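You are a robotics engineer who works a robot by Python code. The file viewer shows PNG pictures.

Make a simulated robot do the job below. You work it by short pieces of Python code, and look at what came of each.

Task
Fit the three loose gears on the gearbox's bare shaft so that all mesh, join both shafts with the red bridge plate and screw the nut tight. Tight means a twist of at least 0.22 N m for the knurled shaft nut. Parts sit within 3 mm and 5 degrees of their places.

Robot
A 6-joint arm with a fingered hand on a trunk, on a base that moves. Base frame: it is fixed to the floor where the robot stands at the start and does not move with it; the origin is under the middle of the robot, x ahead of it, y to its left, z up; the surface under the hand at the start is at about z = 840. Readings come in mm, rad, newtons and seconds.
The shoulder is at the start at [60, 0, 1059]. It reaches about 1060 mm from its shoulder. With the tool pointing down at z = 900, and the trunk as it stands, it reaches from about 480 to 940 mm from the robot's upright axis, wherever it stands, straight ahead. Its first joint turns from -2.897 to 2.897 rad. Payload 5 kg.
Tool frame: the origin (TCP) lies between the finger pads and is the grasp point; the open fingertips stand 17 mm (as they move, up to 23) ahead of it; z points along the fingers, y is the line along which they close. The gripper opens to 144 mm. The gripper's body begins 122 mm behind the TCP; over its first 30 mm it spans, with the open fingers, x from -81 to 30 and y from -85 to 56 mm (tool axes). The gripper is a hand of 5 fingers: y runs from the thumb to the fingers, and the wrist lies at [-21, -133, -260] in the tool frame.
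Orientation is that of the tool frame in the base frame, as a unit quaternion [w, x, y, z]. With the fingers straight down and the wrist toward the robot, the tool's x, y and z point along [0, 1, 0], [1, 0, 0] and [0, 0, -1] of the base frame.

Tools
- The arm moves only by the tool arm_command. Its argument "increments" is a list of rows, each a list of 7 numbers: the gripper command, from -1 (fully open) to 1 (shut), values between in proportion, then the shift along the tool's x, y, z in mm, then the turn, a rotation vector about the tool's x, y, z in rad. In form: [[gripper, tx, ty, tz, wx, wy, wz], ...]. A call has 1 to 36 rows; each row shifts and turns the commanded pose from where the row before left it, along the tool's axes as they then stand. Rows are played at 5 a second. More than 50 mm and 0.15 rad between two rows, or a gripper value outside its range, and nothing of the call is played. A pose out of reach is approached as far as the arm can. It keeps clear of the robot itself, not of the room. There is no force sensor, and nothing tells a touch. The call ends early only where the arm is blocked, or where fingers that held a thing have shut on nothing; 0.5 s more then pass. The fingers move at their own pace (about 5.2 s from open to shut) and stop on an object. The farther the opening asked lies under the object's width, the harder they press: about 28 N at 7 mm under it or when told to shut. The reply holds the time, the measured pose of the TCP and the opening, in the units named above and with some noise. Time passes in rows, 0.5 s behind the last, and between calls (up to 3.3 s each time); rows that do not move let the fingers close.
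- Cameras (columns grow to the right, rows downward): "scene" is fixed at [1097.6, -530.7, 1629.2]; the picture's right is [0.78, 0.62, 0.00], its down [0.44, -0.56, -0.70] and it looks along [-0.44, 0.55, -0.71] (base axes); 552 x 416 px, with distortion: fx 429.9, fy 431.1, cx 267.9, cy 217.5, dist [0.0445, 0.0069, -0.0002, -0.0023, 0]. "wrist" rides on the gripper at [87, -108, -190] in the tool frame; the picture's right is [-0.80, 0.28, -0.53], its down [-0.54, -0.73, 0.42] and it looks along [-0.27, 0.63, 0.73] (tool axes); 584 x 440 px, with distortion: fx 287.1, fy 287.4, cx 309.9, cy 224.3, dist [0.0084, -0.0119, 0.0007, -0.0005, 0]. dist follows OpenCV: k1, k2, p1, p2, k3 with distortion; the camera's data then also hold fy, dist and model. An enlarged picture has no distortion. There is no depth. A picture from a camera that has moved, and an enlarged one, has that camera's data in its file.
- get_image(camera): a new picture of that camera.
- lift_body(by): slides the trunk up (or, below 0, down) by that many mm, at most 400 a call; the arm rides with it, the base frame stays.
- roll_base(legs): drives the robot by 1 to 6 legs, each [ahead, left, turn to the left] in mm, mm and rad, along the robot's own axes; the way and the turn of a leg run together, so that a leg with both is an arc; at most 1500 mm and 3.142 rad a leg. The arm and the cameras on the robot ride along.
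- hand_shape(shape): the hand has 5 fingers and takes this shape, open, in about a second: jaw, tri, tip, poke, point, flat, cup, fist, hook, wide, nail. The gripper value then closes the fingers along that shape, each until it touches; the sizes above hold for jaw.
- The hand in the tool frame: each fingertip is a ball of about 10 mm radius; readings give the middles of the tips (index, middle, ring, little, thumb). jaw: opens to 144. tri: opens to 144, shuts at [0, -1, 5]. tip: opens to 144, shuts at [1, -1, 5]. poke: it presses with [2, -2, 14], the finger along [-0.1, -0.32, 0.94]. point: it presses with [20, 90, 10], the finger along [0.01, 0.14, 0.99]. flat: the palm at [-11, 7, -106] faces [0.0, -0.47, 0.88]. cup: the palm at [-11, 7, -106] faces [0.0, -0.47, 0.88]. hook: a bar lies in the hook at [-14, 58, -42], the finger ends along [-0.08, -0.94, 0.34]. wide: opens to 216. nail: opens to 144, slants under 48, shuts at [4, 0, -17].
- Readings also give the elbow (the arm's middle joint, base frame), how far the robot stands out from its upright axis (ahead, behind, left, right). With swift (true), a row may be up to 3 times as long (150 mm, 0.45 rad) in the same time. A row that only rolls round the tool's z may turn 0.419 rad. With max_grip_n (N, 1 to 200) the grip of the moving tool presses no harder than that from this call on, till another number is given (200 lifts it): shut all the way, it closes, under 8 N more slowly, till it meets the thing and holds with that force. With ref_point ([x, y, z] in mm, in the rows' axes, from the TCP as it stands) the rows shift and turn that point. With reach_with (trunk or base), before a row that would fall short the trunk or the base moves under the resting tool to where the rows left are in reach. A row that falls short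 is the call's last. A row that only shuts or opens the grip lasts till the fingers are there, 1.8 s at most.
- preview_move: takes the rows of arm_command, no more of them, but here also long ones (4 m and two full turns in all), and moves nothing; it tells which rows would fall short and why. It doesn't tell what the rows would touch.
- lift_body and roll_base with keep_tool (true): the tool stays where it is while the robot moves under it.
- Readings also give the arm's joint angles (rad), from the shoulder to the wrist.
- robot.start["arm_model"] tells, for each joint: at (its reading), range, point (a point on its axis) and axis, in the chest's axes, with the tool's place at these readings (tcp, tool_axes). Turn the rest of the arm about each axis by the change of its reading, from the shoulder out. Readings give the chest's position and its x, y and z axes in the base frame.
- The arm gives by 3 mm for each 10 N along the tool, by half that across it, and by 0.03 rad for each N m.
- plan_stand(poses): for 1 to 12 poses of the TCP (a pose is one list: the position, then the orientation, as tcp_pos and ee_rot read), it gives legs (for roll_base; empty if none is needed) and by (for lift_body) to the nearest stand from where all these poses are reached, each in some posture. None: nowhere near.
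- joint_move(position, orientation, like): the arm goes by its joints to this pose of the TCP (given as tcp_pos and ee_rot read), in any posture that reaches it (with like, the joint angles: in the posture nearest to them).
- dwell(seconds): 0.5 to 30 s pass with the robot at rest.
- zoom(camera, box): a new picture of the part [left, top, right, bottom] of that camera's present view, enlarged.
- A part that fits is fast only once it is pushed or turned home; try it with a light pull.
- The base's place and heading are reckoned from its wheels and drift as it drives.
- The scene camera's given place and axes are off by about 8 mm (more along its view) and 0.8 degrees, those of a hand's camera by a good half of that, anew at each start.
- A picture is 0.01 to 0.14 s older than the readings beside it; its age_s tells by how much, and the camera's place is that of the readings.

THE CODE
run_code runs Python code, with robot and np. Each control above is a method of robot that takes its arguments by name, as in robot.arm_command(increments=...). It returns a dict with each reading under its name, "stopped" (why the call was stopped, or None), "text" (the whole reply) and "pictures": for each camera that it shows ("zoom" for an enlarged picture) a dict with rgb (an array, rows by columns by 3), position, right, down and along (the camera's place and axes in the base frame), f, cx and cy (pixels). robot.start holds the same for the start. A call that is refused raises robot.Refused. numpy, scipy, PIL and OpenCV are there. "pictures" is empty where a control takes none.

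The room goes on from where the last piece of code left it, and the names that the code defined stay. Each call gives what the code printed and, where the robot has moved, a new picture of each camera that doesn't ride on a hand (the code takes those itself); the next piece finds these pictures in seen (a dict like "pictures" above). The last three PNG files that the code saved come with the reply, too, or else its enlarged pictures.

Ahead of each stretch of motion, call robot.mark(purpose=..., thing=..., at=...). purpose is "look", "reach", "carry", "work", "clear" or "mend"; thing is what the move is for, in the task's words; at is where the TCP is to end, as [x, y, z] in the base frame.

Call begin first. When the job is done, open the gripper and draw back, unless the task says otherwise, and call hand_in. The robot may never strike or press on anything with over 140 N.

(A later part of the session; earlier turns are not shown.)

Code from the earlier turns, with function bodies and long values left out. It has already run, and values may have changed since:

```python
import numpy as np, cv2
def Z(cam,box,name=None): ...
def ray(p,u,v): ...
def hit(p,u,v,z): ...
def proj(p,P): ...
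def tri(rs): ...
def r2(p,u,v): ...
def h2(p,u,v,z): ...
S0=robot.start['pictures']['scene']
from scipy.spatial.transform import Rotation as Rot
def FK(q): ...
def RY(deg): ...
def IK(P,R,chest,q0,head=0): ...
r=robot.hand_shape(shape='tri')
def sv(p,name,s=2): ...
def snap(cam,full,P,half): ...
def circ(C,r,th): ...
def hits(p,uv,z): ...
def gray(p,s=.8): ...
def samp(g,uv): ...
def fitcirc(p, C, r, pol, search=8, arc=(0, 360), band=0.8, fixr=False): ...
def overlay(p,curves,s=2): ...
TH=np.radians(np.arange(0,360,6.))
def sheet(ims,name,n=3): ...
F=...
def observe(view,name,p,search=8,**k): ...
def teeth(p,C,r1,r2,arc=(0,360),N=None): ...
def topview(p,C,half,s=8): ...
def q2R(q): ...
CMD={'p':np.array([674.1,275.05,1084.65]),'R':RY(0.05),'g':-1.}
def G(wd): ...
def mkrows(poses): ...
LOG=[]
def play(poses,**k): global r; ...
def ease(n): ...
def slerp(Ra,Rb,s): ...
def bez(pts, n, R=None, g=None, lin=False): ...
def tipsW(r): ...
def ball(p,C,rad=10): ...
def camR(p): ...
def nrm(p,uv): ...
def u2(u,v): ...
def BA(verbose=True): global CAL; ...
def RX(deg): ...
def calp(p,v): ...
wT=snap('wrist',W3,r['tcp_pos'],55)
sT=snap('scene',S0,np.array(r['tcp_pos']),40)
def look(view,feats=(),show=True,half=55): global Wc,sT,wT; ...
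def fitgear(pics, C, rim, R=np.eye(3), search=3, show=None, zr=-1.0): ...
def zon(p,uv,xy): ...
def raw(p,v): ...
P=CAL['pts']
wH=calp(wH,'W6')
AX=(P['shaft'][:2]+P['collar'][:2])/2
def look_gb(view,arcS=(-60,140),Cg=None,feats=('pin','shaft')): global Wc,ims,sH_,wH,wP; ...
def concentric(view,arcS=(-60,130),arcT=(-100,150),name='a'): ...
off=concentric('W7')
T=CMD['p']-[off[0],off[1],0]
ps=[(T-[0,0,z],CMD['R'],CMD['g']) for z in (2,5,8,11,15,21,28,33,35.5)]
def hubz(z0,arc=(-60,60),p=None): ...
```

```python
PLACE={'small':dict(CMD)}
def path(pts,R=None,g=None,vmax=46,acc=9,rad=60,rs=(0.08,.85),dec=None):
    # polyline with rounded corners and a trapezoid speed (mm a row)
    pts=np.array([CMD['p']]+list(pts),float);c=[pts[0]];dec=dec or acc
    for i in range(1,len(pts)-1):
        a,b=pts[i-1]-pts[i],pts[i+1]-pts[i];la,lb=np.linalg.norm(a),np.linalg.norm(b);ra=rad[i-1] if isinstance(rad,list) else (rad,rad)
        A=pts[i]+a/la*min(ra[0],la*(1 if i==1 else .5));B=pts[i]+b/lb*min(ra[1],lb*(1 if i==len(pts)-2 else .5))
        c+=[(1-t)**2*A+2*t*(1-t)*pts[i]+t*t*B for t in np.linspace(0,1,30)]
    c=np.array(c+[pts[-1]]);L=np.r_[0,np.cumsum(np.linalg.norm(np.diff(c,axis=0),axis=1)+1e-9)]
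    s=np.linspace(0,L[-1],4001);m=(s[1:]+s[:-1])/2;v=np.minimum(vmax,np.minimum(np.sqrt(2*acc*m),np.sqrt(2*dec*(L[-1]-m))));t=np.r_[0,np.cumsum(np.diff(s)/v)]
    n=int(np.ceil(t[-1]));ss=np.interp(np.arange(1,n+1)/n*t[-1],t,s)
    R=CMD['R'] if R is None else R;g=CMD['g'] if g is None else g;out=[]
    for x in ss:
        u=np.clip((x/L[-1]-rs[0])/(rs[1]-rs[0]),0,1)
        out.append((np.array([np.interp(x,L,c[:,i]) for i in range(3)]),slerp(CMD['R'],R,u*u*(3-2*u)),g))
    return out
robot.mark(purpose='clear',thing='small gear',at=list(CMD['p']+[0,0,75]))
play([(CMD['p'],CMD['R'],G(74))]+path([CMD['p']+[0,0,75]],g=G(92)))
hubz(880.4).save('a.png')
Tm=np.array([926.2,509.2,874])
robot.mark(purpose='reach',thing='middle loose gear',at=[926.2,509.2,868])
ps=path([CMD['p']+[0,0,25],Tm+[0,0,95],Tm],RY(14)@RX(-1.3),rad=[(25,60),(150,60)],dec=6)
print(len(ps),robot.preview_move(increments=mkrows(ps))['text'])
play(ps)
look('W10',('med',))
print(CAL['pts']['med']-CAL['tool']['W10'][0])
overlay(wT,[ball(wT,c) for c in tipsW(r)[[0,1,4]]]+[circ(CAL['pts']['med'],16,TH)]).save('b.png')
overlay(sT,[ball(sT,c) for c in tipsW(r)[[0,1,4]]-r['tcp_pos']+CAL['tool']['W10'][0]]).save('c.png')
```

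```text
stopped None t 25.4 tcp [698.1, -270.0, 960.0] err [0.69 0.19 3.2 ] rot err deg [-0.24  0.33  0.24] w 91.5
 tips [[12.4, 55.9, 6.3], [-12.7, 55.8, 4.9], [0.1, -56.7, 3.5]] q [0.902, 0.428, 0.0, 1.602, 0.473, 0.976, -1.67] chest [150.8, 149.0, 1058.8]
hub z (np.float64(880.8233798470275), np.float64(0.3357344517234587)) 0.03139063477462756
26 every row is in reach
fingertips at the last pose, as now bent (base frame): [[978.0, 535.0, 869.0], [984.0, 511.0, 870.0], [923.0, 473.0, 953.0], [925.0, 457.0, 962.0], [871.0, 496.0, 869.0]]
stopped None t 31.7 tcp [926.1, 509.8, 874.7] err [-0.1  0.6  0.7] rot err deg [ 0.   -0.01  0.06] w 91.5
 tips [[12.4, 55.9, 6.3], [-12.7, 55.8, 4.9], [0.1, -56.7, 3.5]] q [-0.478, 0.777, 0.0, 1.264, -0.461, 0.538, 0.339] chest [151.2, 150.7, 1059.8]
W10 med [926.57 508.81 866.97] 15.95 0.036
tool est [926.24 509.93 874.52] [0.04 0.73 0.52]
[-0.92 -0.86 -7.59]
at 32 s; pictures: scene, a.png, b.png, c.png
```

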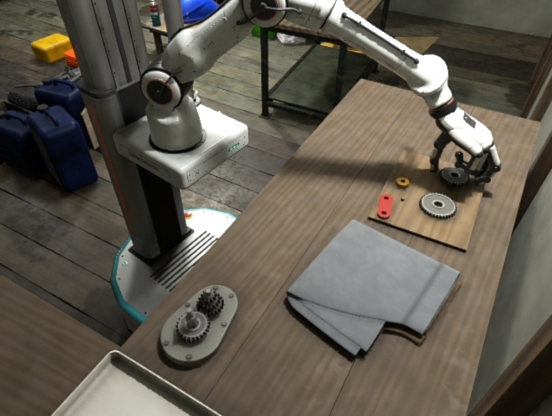

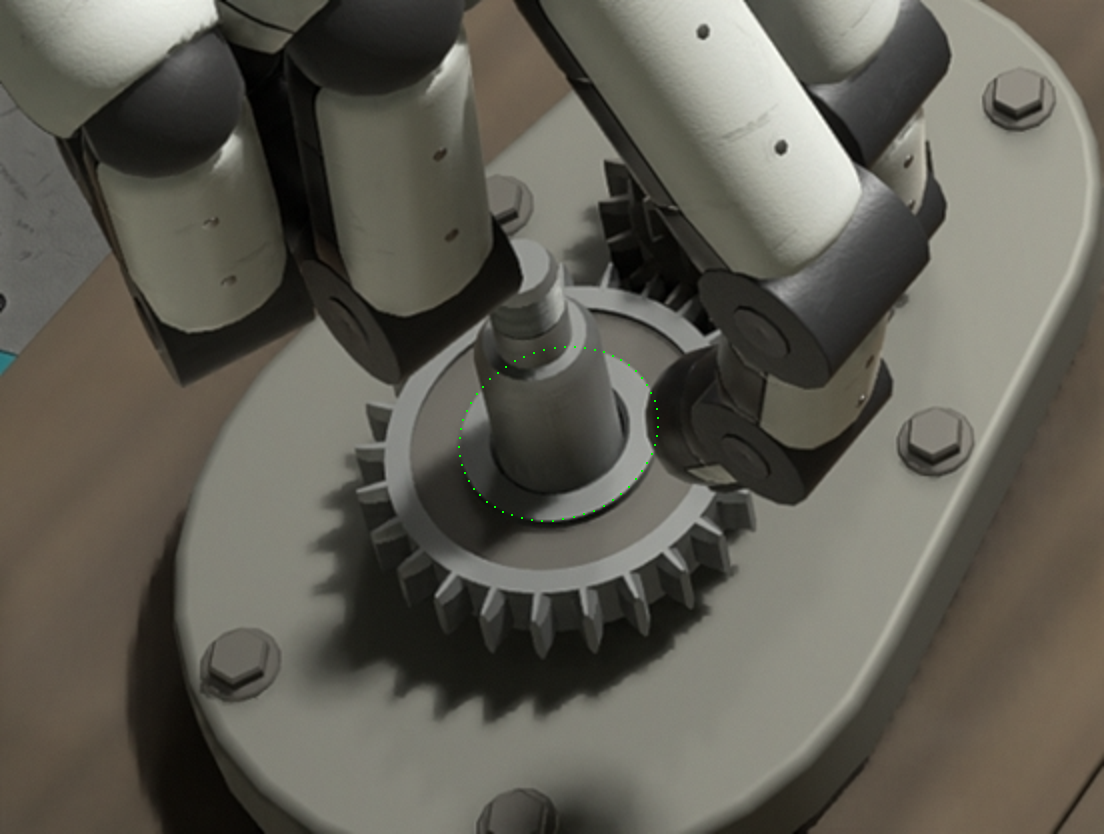

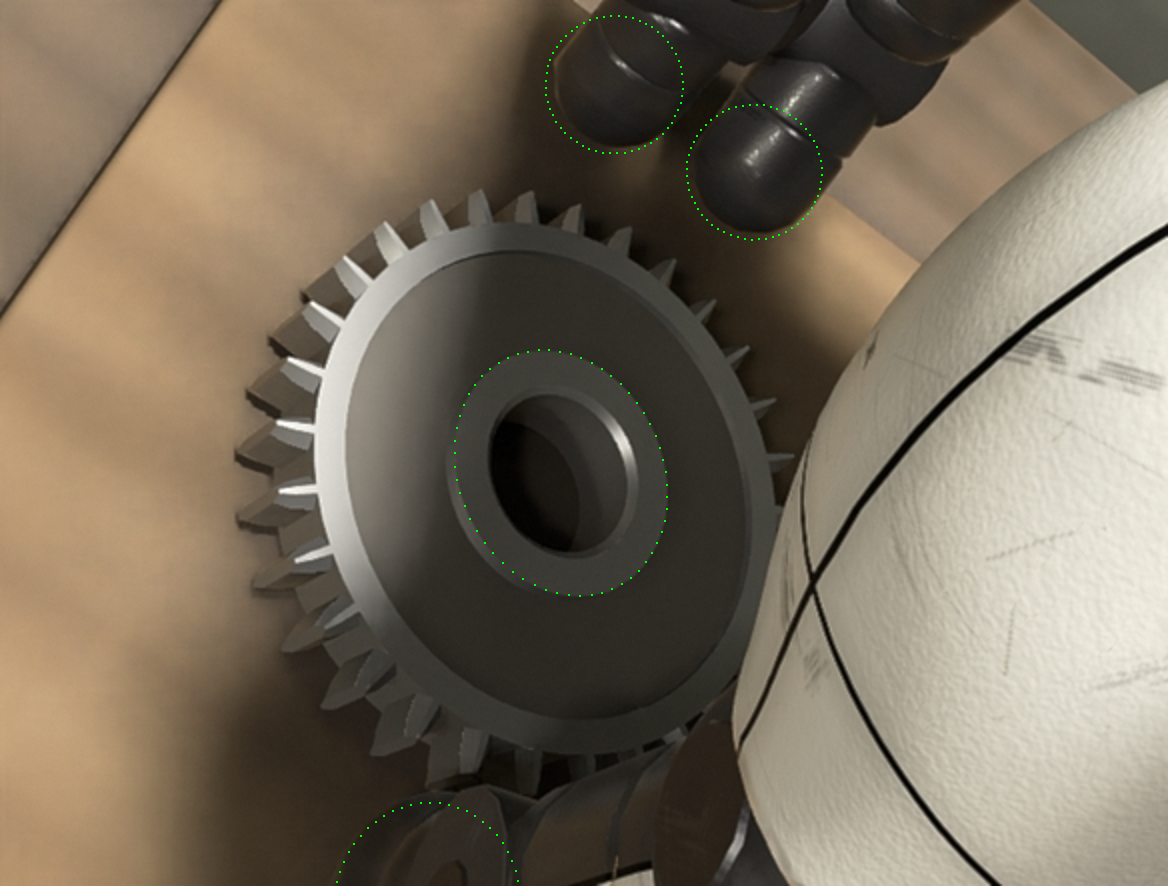

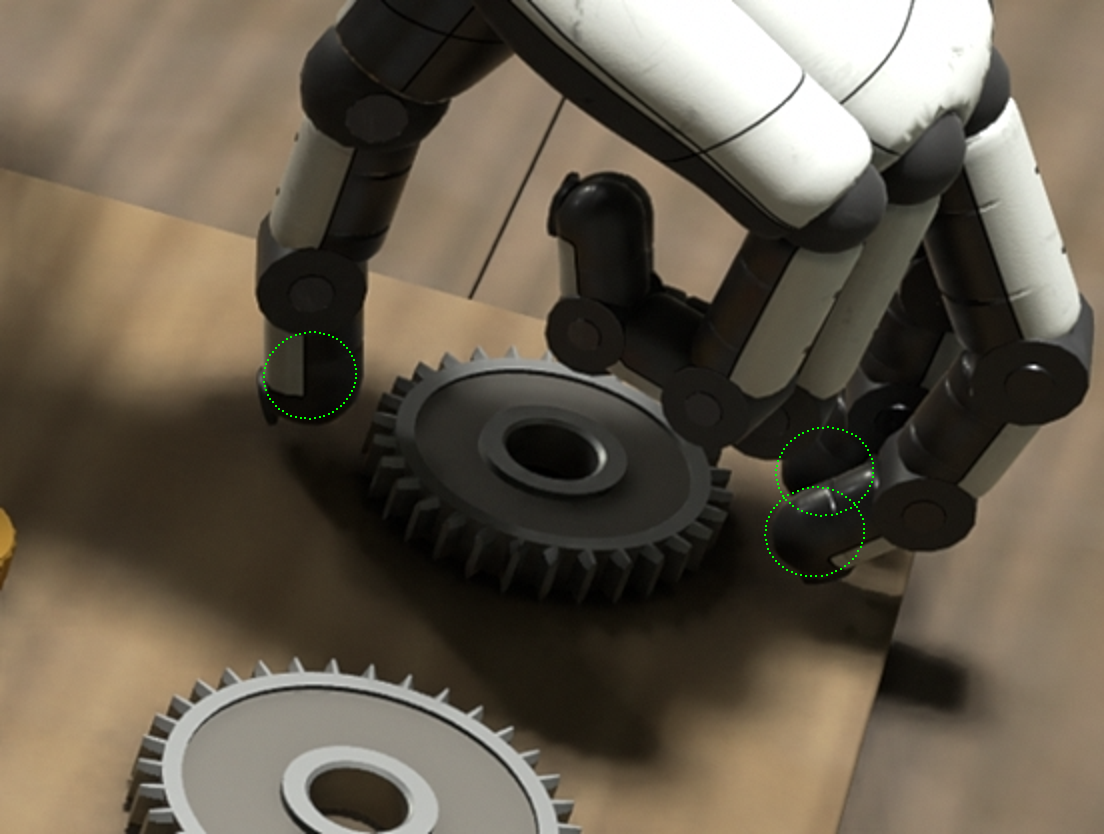

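```python
ps=bez([[924.4,508.2,868.0]],3)
ps+=[(ps[-1][0],ps[-1][1],G(64))]*2
play(ps,max_grip_n=22)
assert 66<r['width']<80
robot.mark(purpose='carry',thing='middle gear onto the bare shaft',at=[699,-270.5,896])
play(bez([CMD['p']+[0,0,30]],4))
look('W11')
C,Rg=fitgear([wT],CAL['pts']['med']+[0,0,29.5],30.6,show='b')
C,Rg=fitgear([wT,sT],C,30.6,Rg,0,show='bc')
sG=calp(snap('scene',S0,[697,-240,890],60),'S')
sheet([topview(wT,C-[0,0,1],42,8),topview(sG,[*P['pin'][:2],893.4],42,8)],'a')
```

```text
stopped None t 33.9 tcp [923.8, 509.6, 869.4] err [-0.6  1.4  1.4] rot err deg [-0.13  0.39  0.22] w 69.2
 tips [[13.1, 44.1, 5.2], [-12.8, 44.0, 5.2], [-0.2, -46.8, 3.7]] q [-0.478, 0.778, 0.0, 1.274, -0.461, 0.531, 0.344] chest [150.9, 150.7, 1059.8]
stopped None t 35.9 tcp [923.5, 508.4, 897.3] err [-0.9  0.2 -0.7] rot err deg [ 0.   -0.01  0.06] w 64.3
 tips [[12.4, 42.4, 5.9], [-12.7, 42.1, 5.5], [0.1, -42.6, 3.5]] q [-0.478, 0.742, 0.0, 1.265, -0.45, 0.578, 0.305] chest [151.2, 150.8, 1059.8]
tool est [923.63 508.18 897.73] [-0.77 -0.02 -0.27]
gear [922.65 507.07 895.65] tilt deg [-3.35  0.11] res 0.125 [35, 32, 50]
gear [922.75 507.1  895.56] tilt deg [-3.49  0.06] res 0.145 [34, 30, 48, 9, 3, 29]
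at 36 s; pictures: scene, b.png, c.png, a.png
```

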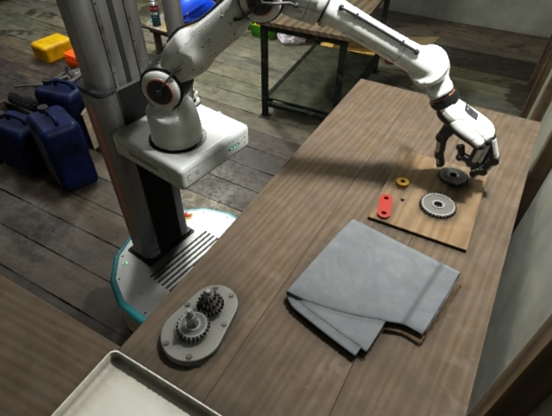

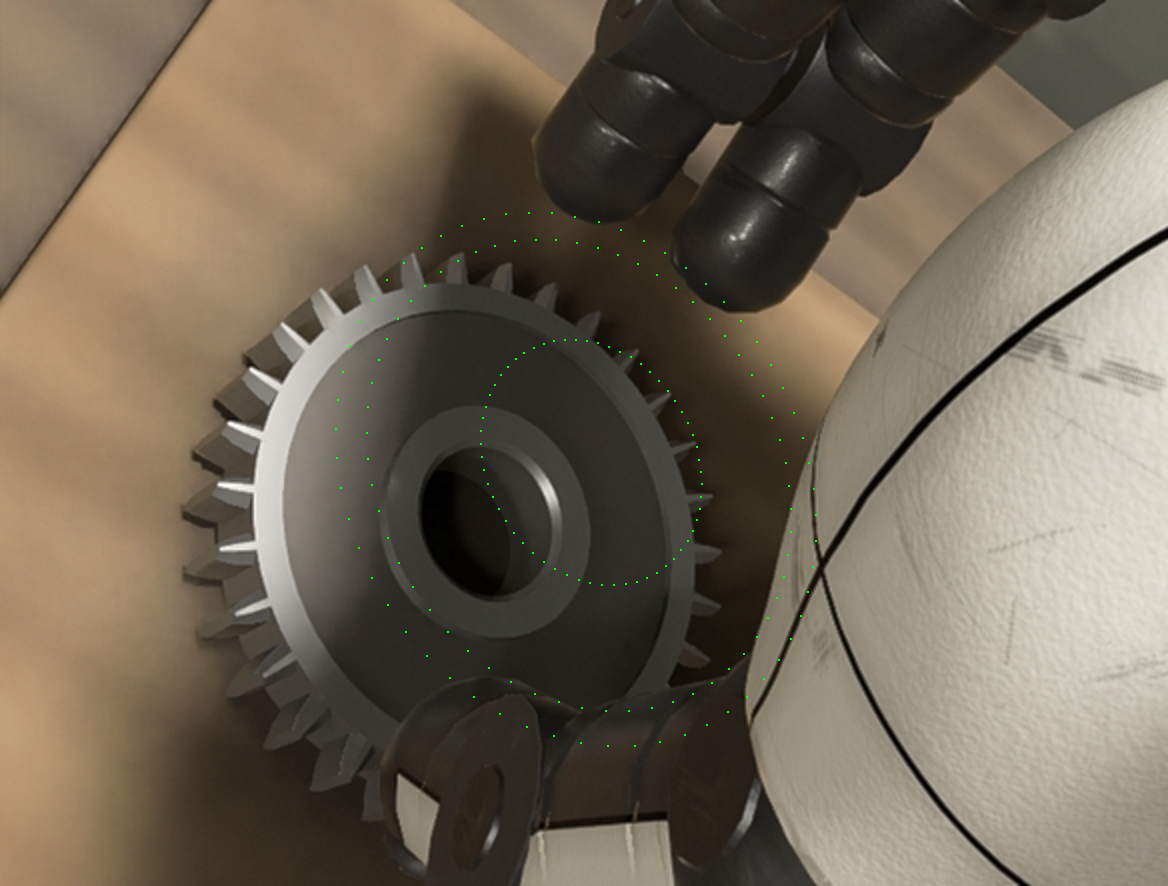

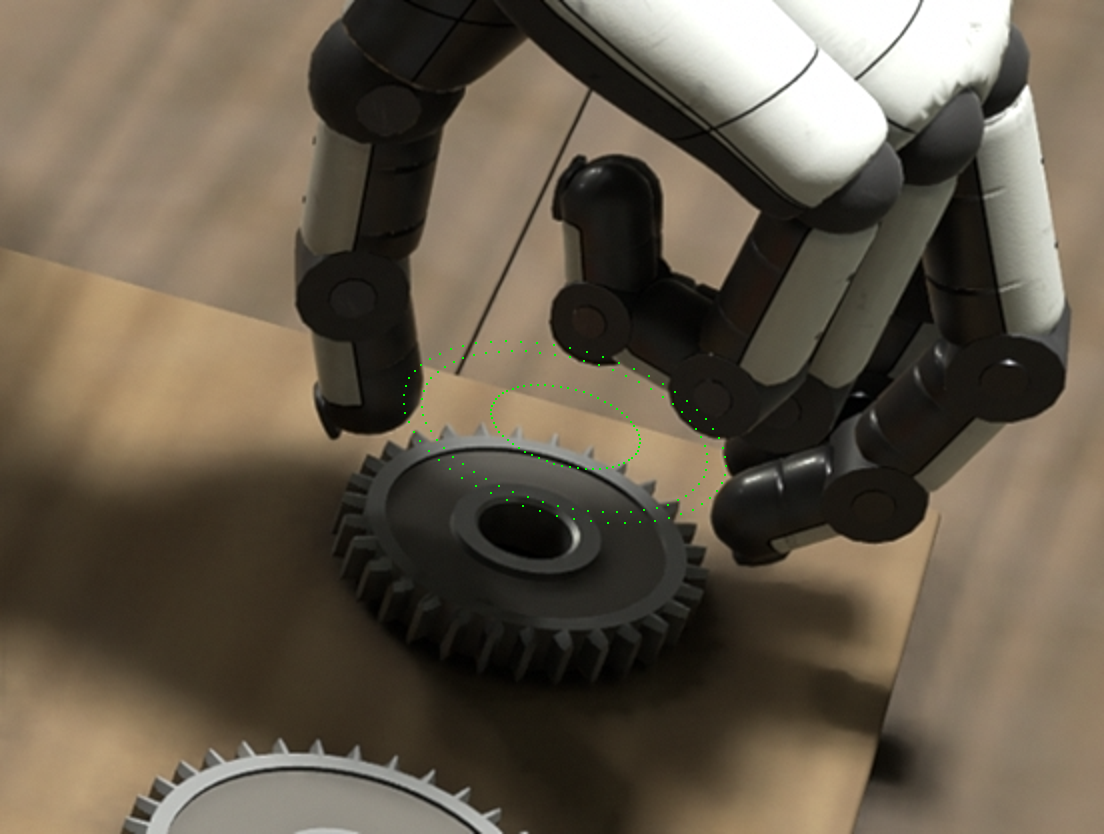

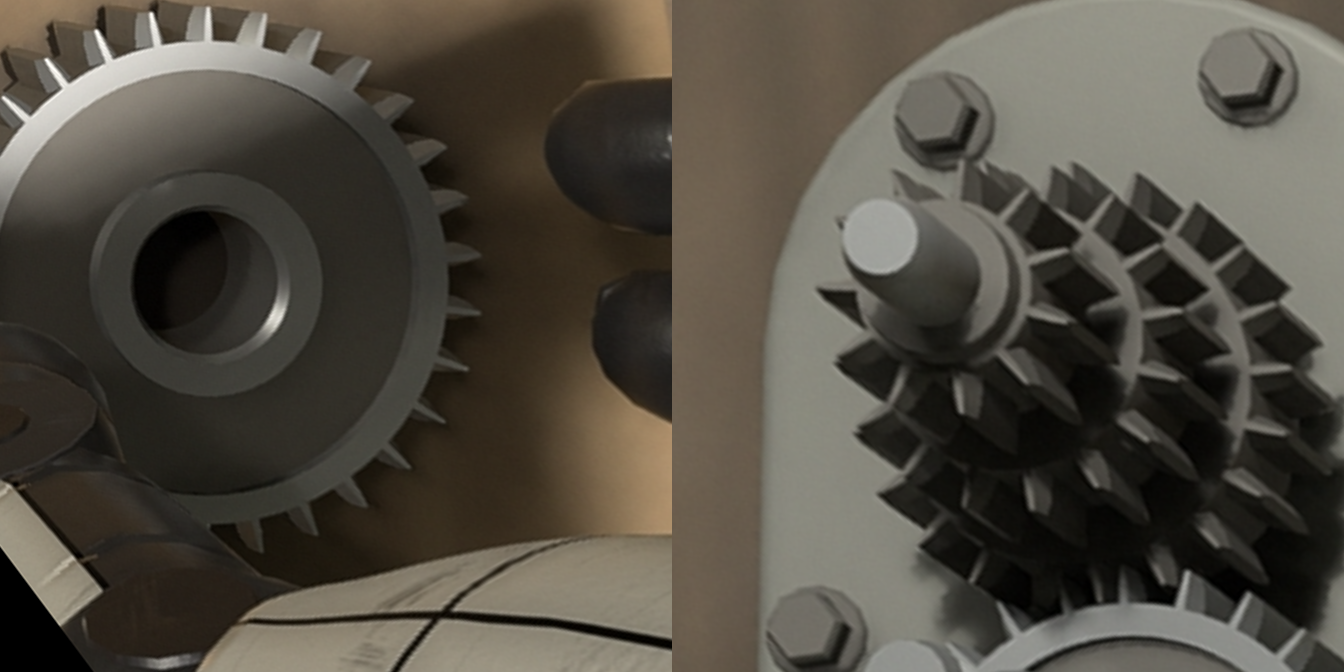

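```python
Cm0=CAL['pts']['med'].copy()
C,Rg=fitgear([sT,wT],Cm0,30.7,search=5);print('moved',C-Cm0)
Cs,rs_,e=fitcirc(sT,Cm0,16.1,1,5);print(Cs,rs_,e)
print(teeth(wT,C-[0,0,1],35.7,38,N=30))
sN=calp(snap('scene',S0,tipsW(r)[4],10),'S');sM=calp(snap('scene',S0,tipsW(r)[1],10),'S')
Tt,Rt_=CAL['tool']['W11']
def grid(y0): return [Tt+np.array([[x0,y,z] for y in np.arange(y0-16,y0+16,.5)])@Rt_.T for z in (14,18)]
def crop(im,uv,s,h=60): return im.crop([int((uv[0]-h)*s),int((uv[1]-h)*s),int((uv[0]+h)*s),int((uv[1]+h)*s)])
def bright(p): q=dict(p);q['rgb']=(255*(p['rgb']/255.)**.55).astype(np.uint8);return q
x0=0;a=crop(overlay(bright(sN),grid(-43)+[ball(sN,Tt+Rt_@[0,-42.6,3.5])],6),proj(sN,tipsW(r)[4])[0],6)
x0=-12.7;b=crop(overlay(bright(sM),grid(43)+[ball(sM,Tt+Rt_@[-12.7,42.1,5.5])],6),proj(sM,tipsW(r)[1])[0],6)
sheet([a,b],'a');topview(wT,C-[0,0,1],42,8).save('b.png')
```

```text
gear [923.07 506.23 867.38] tilt deg [-0.11 -0.15] res 0.092 [70, 82, 87, 145, 115, 113]
moved [-2.25 -2.84  0.45]
[922.84 506.67 866.93] 15.99745963667537 0.0361713789422371
(30, np.float64(5.813945649657095), np.float64(0.8619102545355171))
at 36 s; pictures: a.png, b.png
```

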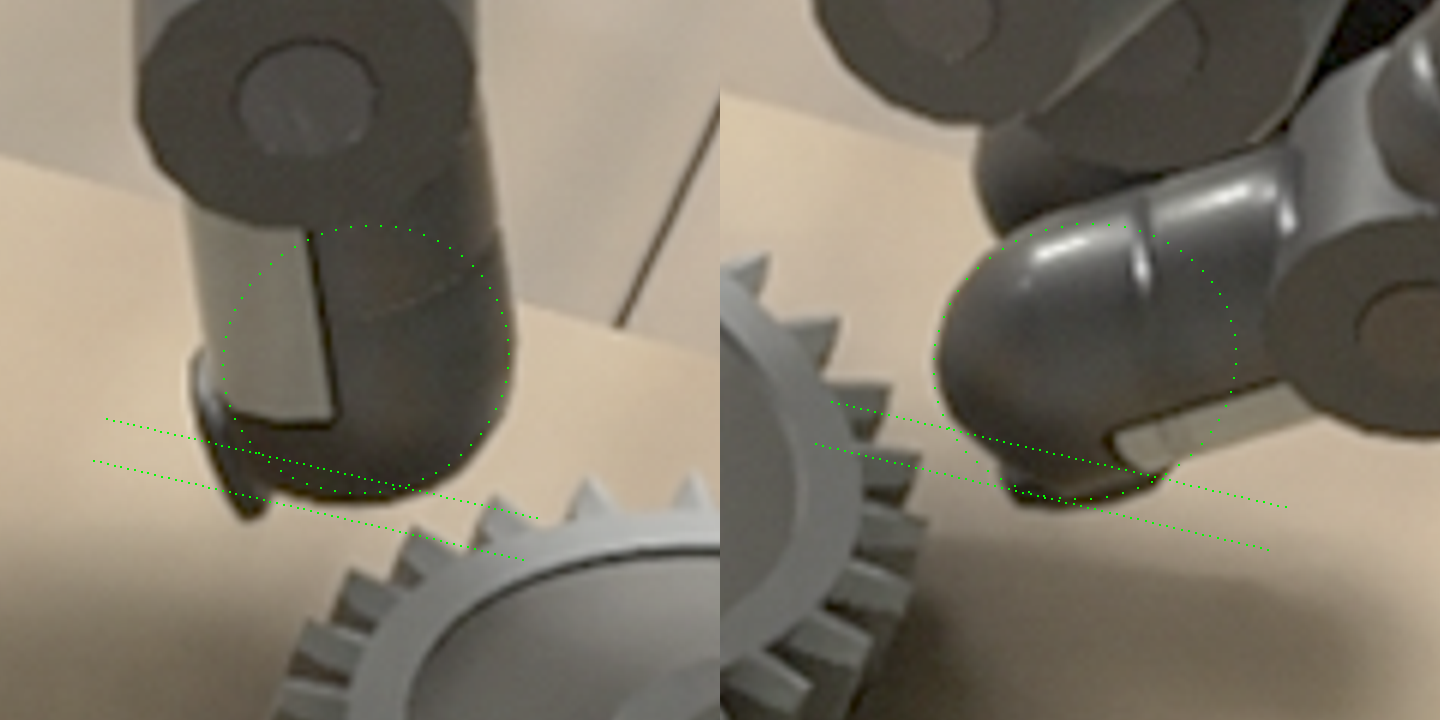

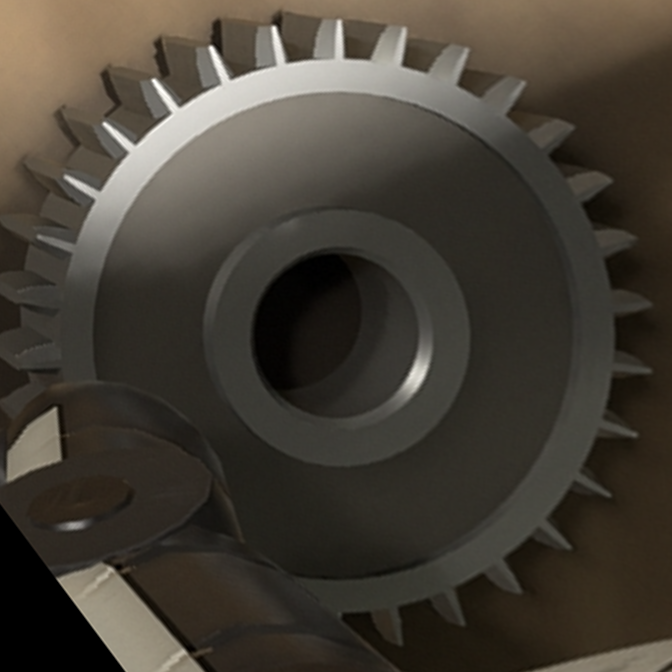

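```python
def fkw(r):
    p,R=FK(r['joint angles']);A=np.array(r['chest axes']).T;return np.array(r['chest position'])+A@p,A@R
for c,rr in LOG:
    p,R=fkw(rr);print(c['p'],'fk-cmd',p-c['p'],np.degrees(Rot.from_matrix(R@c['R'].T).as_rotvec()),'read',np.array(rr['tcp_pos'])-c['p'],rr['width'],rr['chest axes'][2])
print(LOG[-1][1]['text'])
```

```text
[809.5 487.  912. ] fk-cmd [-2.25 -1.43  0.73] [-0.02  0.13  0.07] read [-1.9 -0.7 -0.5] 85.2 [0.001, 0.0012, 1.0]
[809.8 490.9 874. ] fk-cmd [-0.93 -0.97  1.01] [-0.07  0.31  0.  ] read [-0.6  0.6  0.8] 77.8 [0.0012, 0.0013, 1.0]
[810.  490.8 868. ] fk-cmd [-0.93 -0.98  1.75] [-0.08  0.13  0.1 ] read [-0.5 -1.1  1.4] 58.9 [0.001, 0.0012, 1.0]
[810.  490.8 898. ] fk-cmd [-1.01 -1.06  0.72] [-0.12  0.17  0.13] read [-1.7  0.2 -0.8] 58.5 [0.0012, 0.0013, 1.0]
[ 700.39 -271.89 1002.37] fk-cmd [ 1.31 -0.18 -0.25] [-0.19  0.29  0.2 ] read [ 2.31  0.09 -0.07] 58.6 [0.0009, -0.0009, 1.0]
[ 697.78 -269.5   932.4 ] fk-cmd [ 1.52  0.89 -0.13] [-0.06  0.32  0.18] read [ 3.32 -0.3   0.4 ] 58.6 [0.0009, -0.001, 1.0]
[ 697.41 -270.19  896.9 ] fk-cmd [ 0.49  0.54 -0.77] [-0.14  0.31  0.19] read [ 1.39  0.99 -2.  ] 56.5 [0.0009, -0.001, 1.0]
[ 697.41 -270.19  881.8 ] fk-cmd [1.36 0.15 2.02] [-0.26  0.19  0.1 ] read [1.79 0.09 2.1 ] 56.5 [0.0009, -0.001, 1.0]
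[ 697.41 -270.19  956.8 ] fk-cmd [0.45 0.78 0.96] [-0.09  0.24  0.11] read [0.69 0.19 3.2 ] 91.5 [0.0008, -0.0009, 1.0]
[926.2 509.2 874. ] fk-cmd [-0.78  0.79  1.84] [ 0.04 -0.02  0.19] read [-0.1  0.6  0.7] 91.5 [0.0015, 0.0013, 1.0]
[924.4 508.2 868. ] fk-cmd [-1.79  0.8   2.82] [-0.03  0.24  0.19] read [-0.6  1.4  1.4] 69.2 [0.0013, 0.0013, 1.0]
[924.4 508.2 898. ] fk-cmd [-2.21  0.28  0.16] [0.02 0.09 0.15] read [-0.9  0.2 -0.7] 64.3 [0.0015, 0.0014, 1.0]
time_s: 35.9
tcp_pos: [923.5, 508.4, 897.3]
ee_rot: [0.007, 0.615, 0.788, 0.009]
width: 64.3
shape: tri
fingertips: [[12.4, 42.4, 5.9], [-12.7, 42.1, 5.5], [-34.6, -9.9, -78.5], [-50.7, -12.7, -87.8], [0.1, -42.6, 3.5]]
joint angles: [-0.478, 0.742, 0.0, 1.265, -0.45, 0.578, 0.305]
elbow: [446.4, 273.0, 1294.6]
joints allow a turn about the tool's z of: [1.047, -0.175]
trunk travel left (down, up): [-468.0, 122.0]
robot x, y, heading: [148.6, 151.7, 0.006]
stands out: [869.0, 319.0, 429.0, 319.0]
chest position: [151.2, 150.8, 1059.8]
chest axes: [[1.0, 0.0024, -0.0015], [-0.0024, 1.0, -0.0014], [0.0015, 0.0014, 1.0]]
at 36 s; pictures: none, as the robot has not moved
```

```python
robot.mark(purpose='mend',thing='middle gear',at=[921.9,505.8,866])
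F['med2']=(np.array([922.95,506.45,866.93]),16.05,1)
observe('S','med2',sT,1);observe('W11','med2',wT,1)
Rn=RY(11.8)@RX(-1.6)
ps=[(np.array([921.9,505.8,z]),Rn,G(85)) for z in (896,892,887,881,875,870.5,867.5,866)]
play(ps)
look('W12',('med2',))
print(CAL['pts']['med2'],CAL['pts']['med2']-CAL['tool']['W12'][0],fkw(r)[0]-CMD['p'],r['chest axes'][2])
def tipsE(v): return CAL['tool'][v][0]+np.array(r['fingertips'])[[0,1,4]]@CAL['tool'][v][1].T
print(tipsE('W12'))
overlay(bright(wT),[ball(wT,c) for c in tipsE('W12')]).save('b.png')
overlay(bright(sT),[ball(sT,c) for c in tipsE('W12')],3).save('c.png')
```

```text
S med2 [922.84 506.67 866.93] 16.0 0.037
W11 med2 [923.36 506.2  866.93] 16.03 0.04
stopped None t 37.9 tcp [921.1, 506.9, 869.7] err [-0.8  1.1  3.7] rot err deg [0.02 0.54 0.22] w 82.3
 tips [[12.8, 52.4, 6.4], [-13.5, 51.5, 5.7], [-0.1, -54.1, 4.0]] q [-0.483, 0.77, 0.0, 1.29, -0.513, 0.538, 0.426] chest [150.8, 150.6, 1059.9]
W12 med2 [923.92 505.55 866.93] 15.93 0.031
tool est [921.55 506.46 868.38] [-0.35  0.66  2.38]
[922.86 506.31 867.14] [ 1.31 -0.15 -1.24] [-2.23  0.41  4.02] [0.0012, 0.0012, 1.0]
[[970.32 529.74 862.92]
 [974.8  503.8  863.45]
 [868.67 495.36 863.49]]
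at 38 s; pictures: scene, b.png, c.png
```

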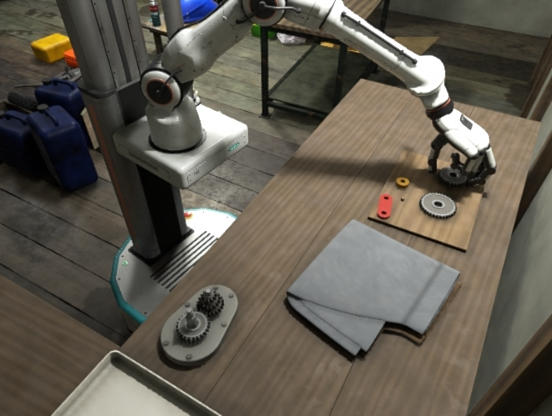

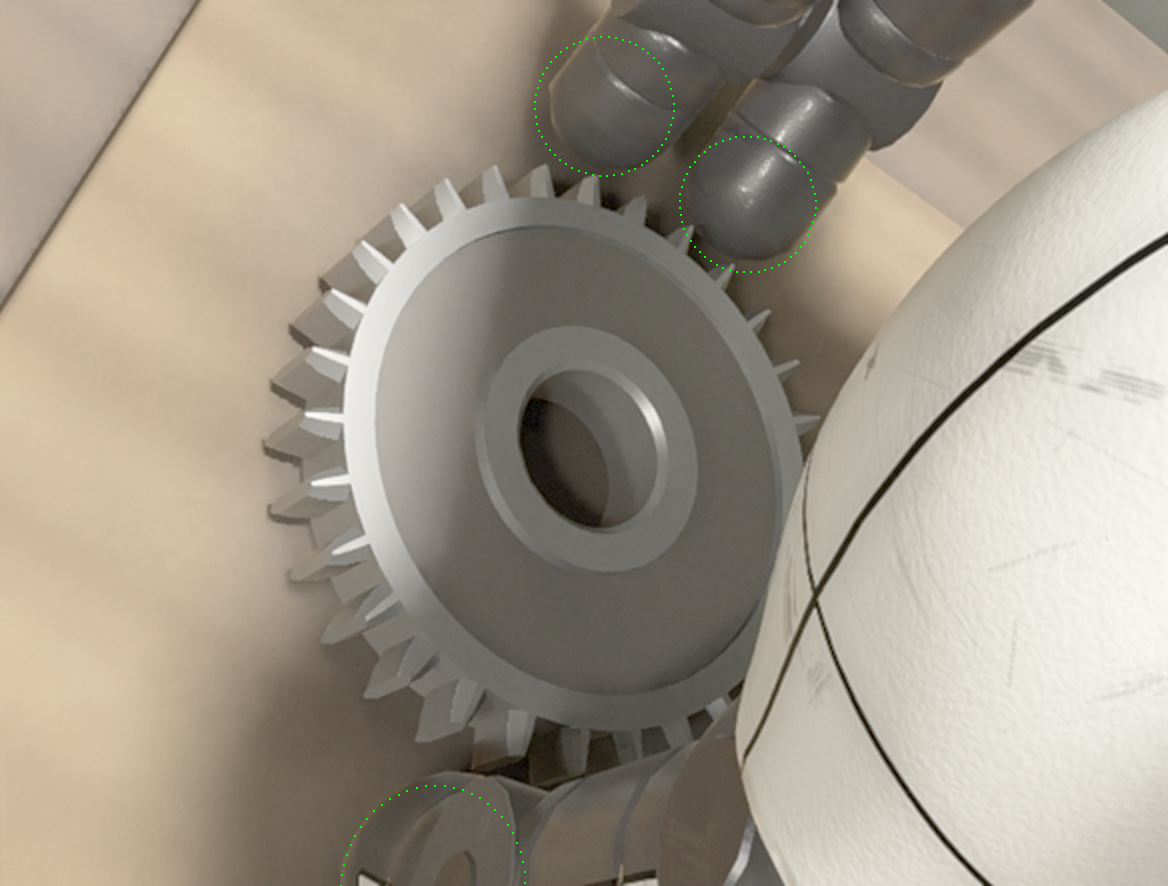

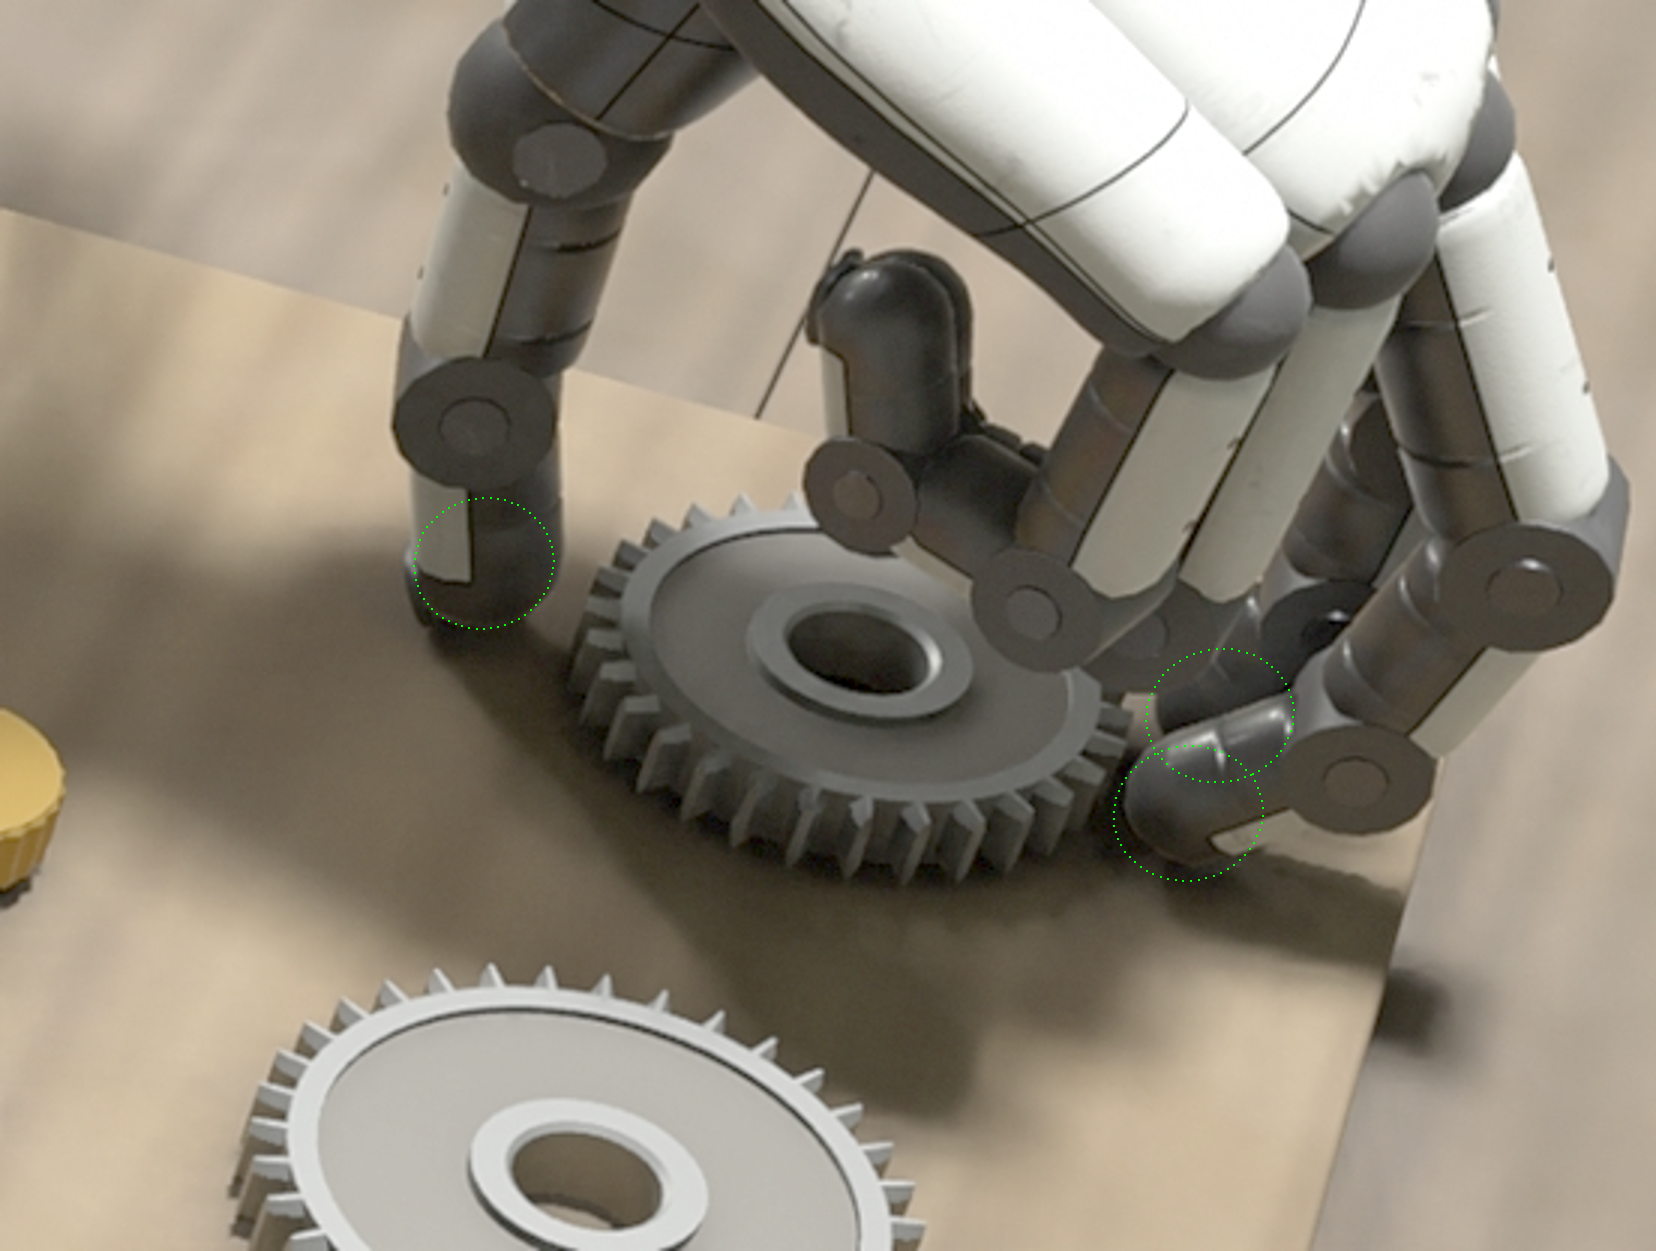

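```python
play([(CMD['p'],CMD['R'],G(50))]*3,max_grip_n=28)
look('W13')
C,Rg=fitgear([sT,wT],CAL['pts']['med2'],30.7,search=5)
print(fkw(r)[0]-CMD['p'],r['chest axes'][2]);print(tipsE('W13')-C,np.linalg.norm((tipsE('W13')-C)[:,:2],axis=1));print(r['text'])
overlay(bright(wT),[ball(wT,c) for c in tipsE('W13')]).save('b.png')
overlay(bright(sT),[ball(sT,c) for c in tipsE('W13')],3).save('c.png')
```

```text
stopped None t 39.6 tcp [919.3, 505.8, 869.1] err [-2.6  0.   3.1] rot err deg [0.   0.7  0.22] w 67.2
 tips [[12.4, 42.0, 5.0], [-12.9, 44.0, 5.5], [-1.0, -48.6, 3.7]] q [-0.483, 0.77, 0.0, 1.286, -0.508, 0.545, 0.417] chest [150.3, 149.3, 1059.5]
tool est [919.86 506.47 867.89] [-2.04  0.67  1.89]
gear [917.84 504.96 866.85] tilt deg [-0.87  0.73] res 0.124 [83, 68, 62, 138, 113, 122]
[-2.91 -0.59  5.01] [0.0009, 0.0011, 1.0]
[[ 40.68  22.26  -3.27]
 [ 47.8   -2.1   -3.87]
 [-45.29  -9.34  -3.39]] [46.37 47.85 46.25]
time_s: 39.6
tcp_pos: [919.3, 505.8, 869.1]
ee_rot: [0.004, 0.629, 0.777, 0.007]
width: 67.2
shape: tri
fingertips: [[12.4, 42.0, 5.0], [-12.9, 44.0, 5.5], [-35.4, -9.0, -91.2], [-52.8, -8.9, -98.5], [-1.0, -48.6, 3.7]]
joint angles: [-0.483, 0.77, 0.0, 1.286, -0.508, 0.545, 0.417]
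elbow: [453.8, 278.7, 1282.9]
joints allow a turn about the tool's z of: [1.047, 0.0]
trunk travel left (down, up): [-468.0, 122.0]
robot x, y, heading: [148.6, 151.7, 0.006]
stands out: [866.0, 319.0, 432.0, 319.0]
chest position: [150.3, 149.3, 1059.5]
chest axes: [[1.0, 0.0024, -0.0009], [-0.0024, 1.0, -0.0011], [0.0009, 0.0011, 1.0]]
at 40 s; pictures: scene, b.png, c.png
```

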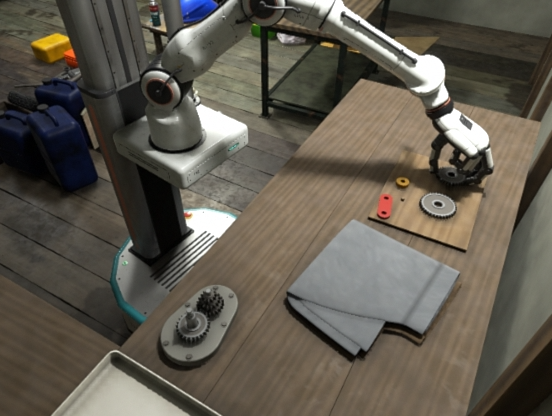

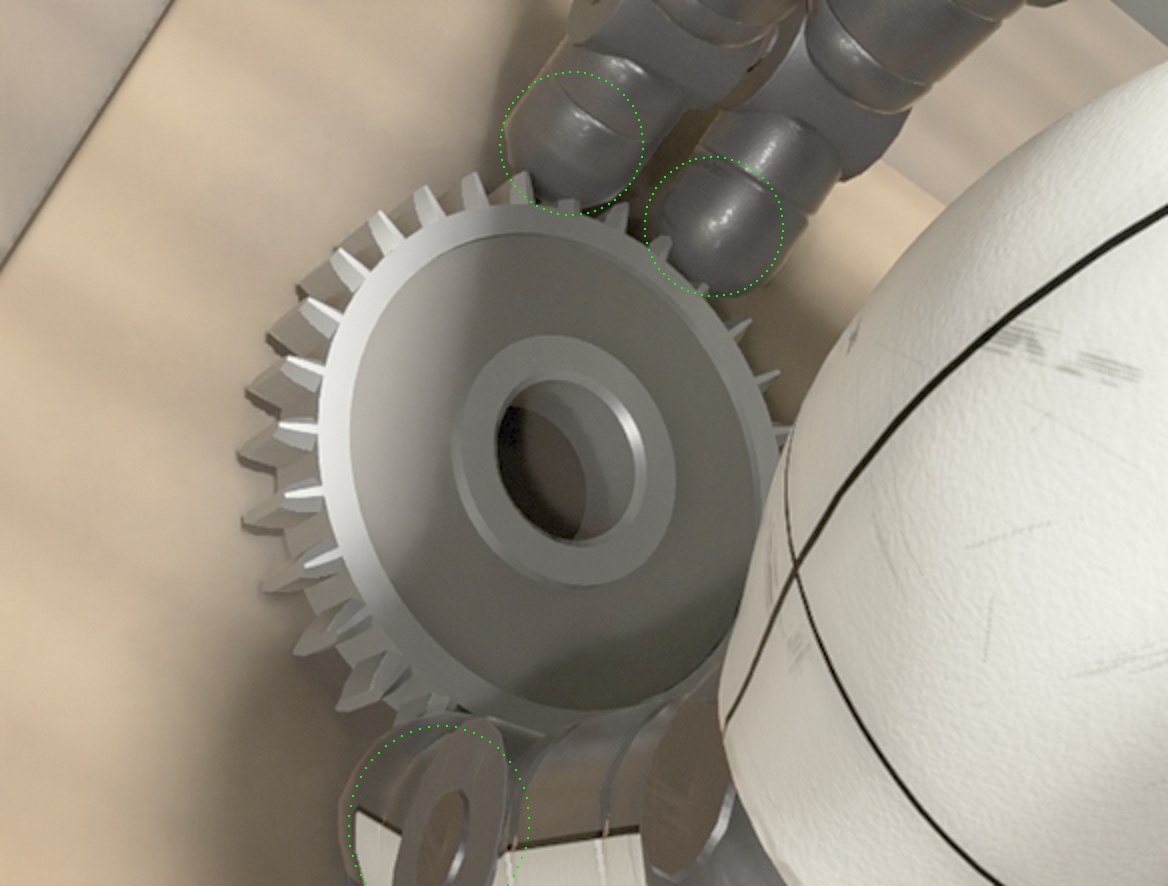

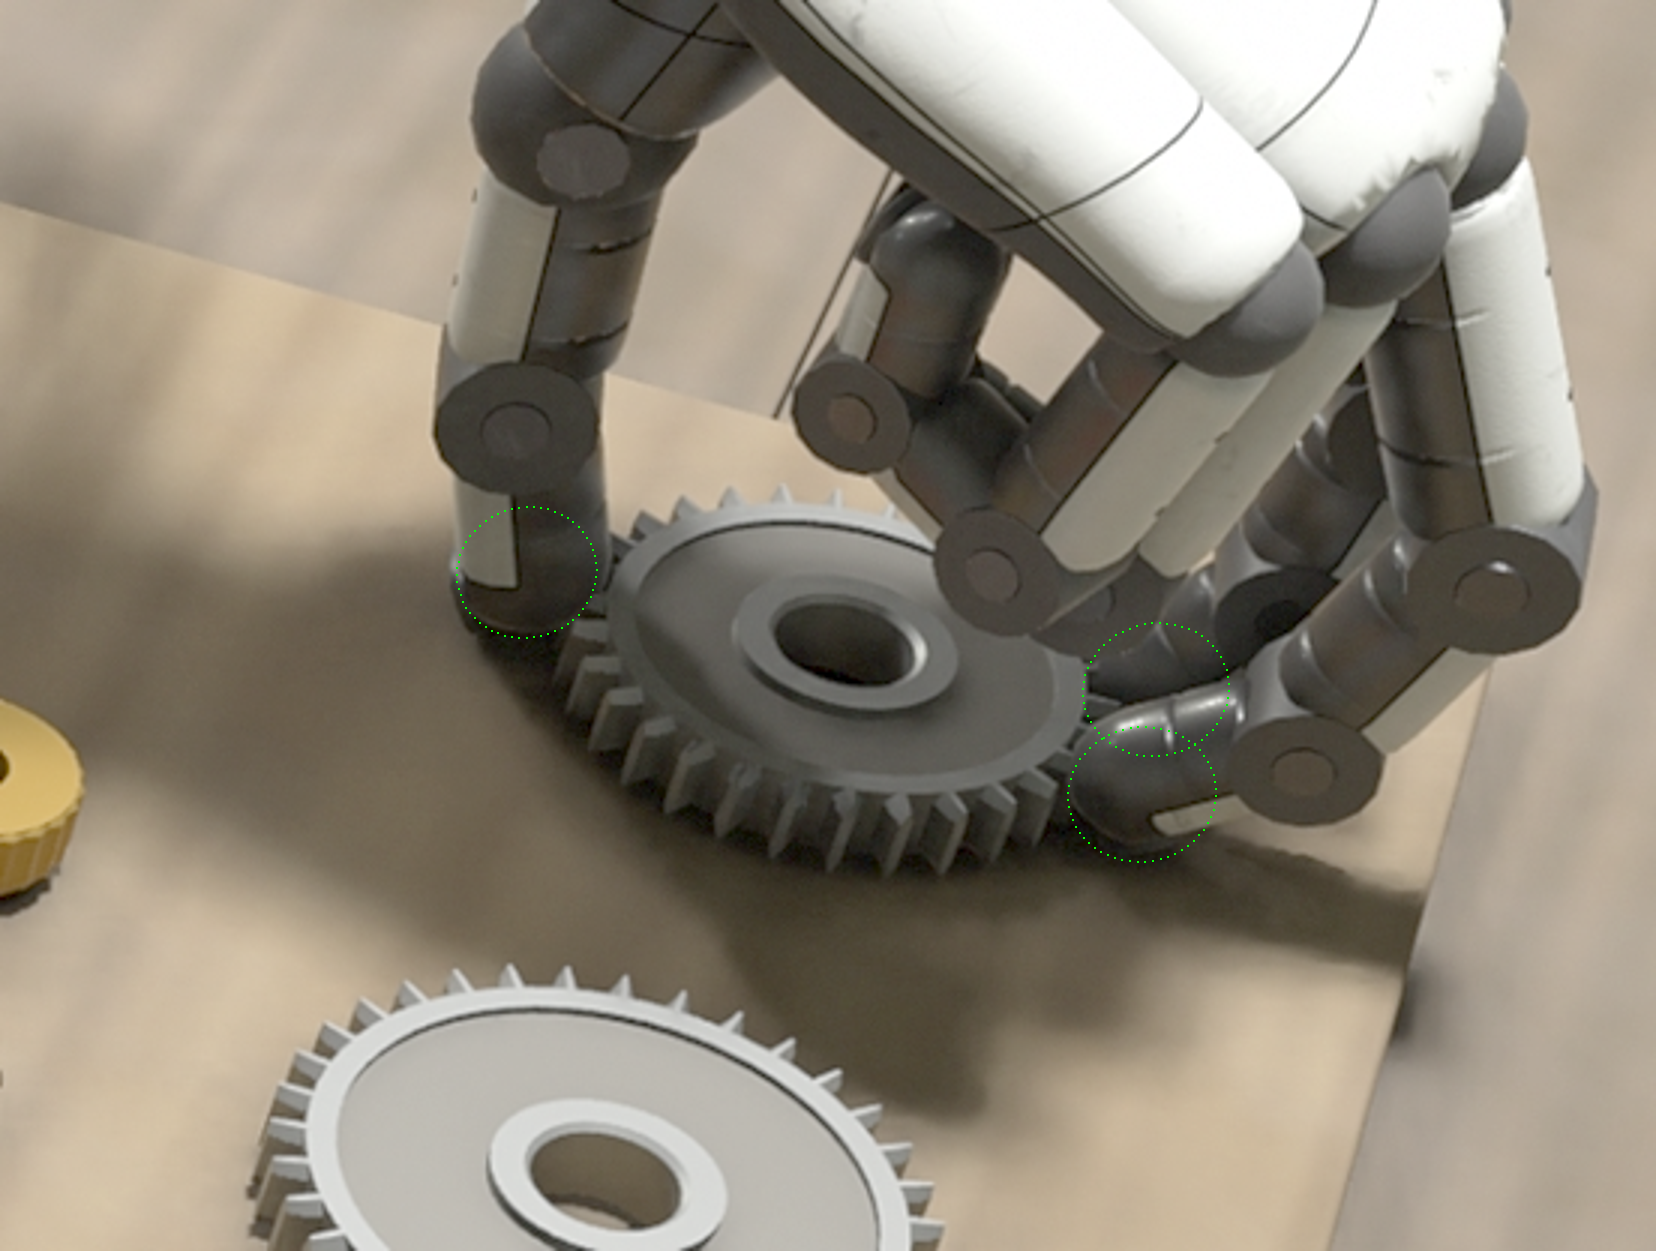

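```python
robot.mark(purpose='carry',thing='middle gear onto the bare shaft',at=[699,-270.5,896])
Cprev=C.copy();p0=CMD['p'].copy()
play([(p0+[0,0,z],CMD['R'],CMD['g']) for z in (1.5,3.5,6,10,15)])
look('W14')
C,Rg=fitgear([wT],Cprev+[1,0,12.5],30.7,search=5)
C,Rg=fitgear([wT,sT],C,30.7,Rg,0,show='bc')
print(fkw(r)[0]-CMD['p'],r['chest axes'][2]);print(tipsE('W14')-C,np.linalg.norm((tipsE('W14')-C)[:,:2],axis=1))
```

```text
stopped None t 41.1 tcp [919.8, 506.5, 877.8] err [-2.1  0.7 -3.2] rot err deg [0.29 0.33 0.13] w 61.4
 tips [[12.6, 38.0, 4.4], [-13.5, 42.7, 6.8], [-0.4, -43.1, 4.5]] q [-0.483, 0.752, 0.0, 1.297, -0.518, 0.545, 0.426] chest [151.8, 150.4, 1058.6]
tool est [920.69 506.31 878.75] [-1.21  0.51 -2.25]
gear [922.82 506.36 877.41] tilt deg [-0.   -0.12] res 0.086 [20, 91, 76]
gear [922.88 506.29 876.92] tilt deg [-0.05  0.69] res 0.106 [21, 92, 72, 32, 6, 23]
[-1.71 -1.15 -2.83] [0.0017, 0.0015, 1.0]
[[ 32.53  20.13  -1.61]
 [ 42.5   -4.44  -4.02]
 [-44.19  -9.11  -3.69]] [38.26 42.74 45.12]
at 41 s; pictures: scene, b.png, c.png
```

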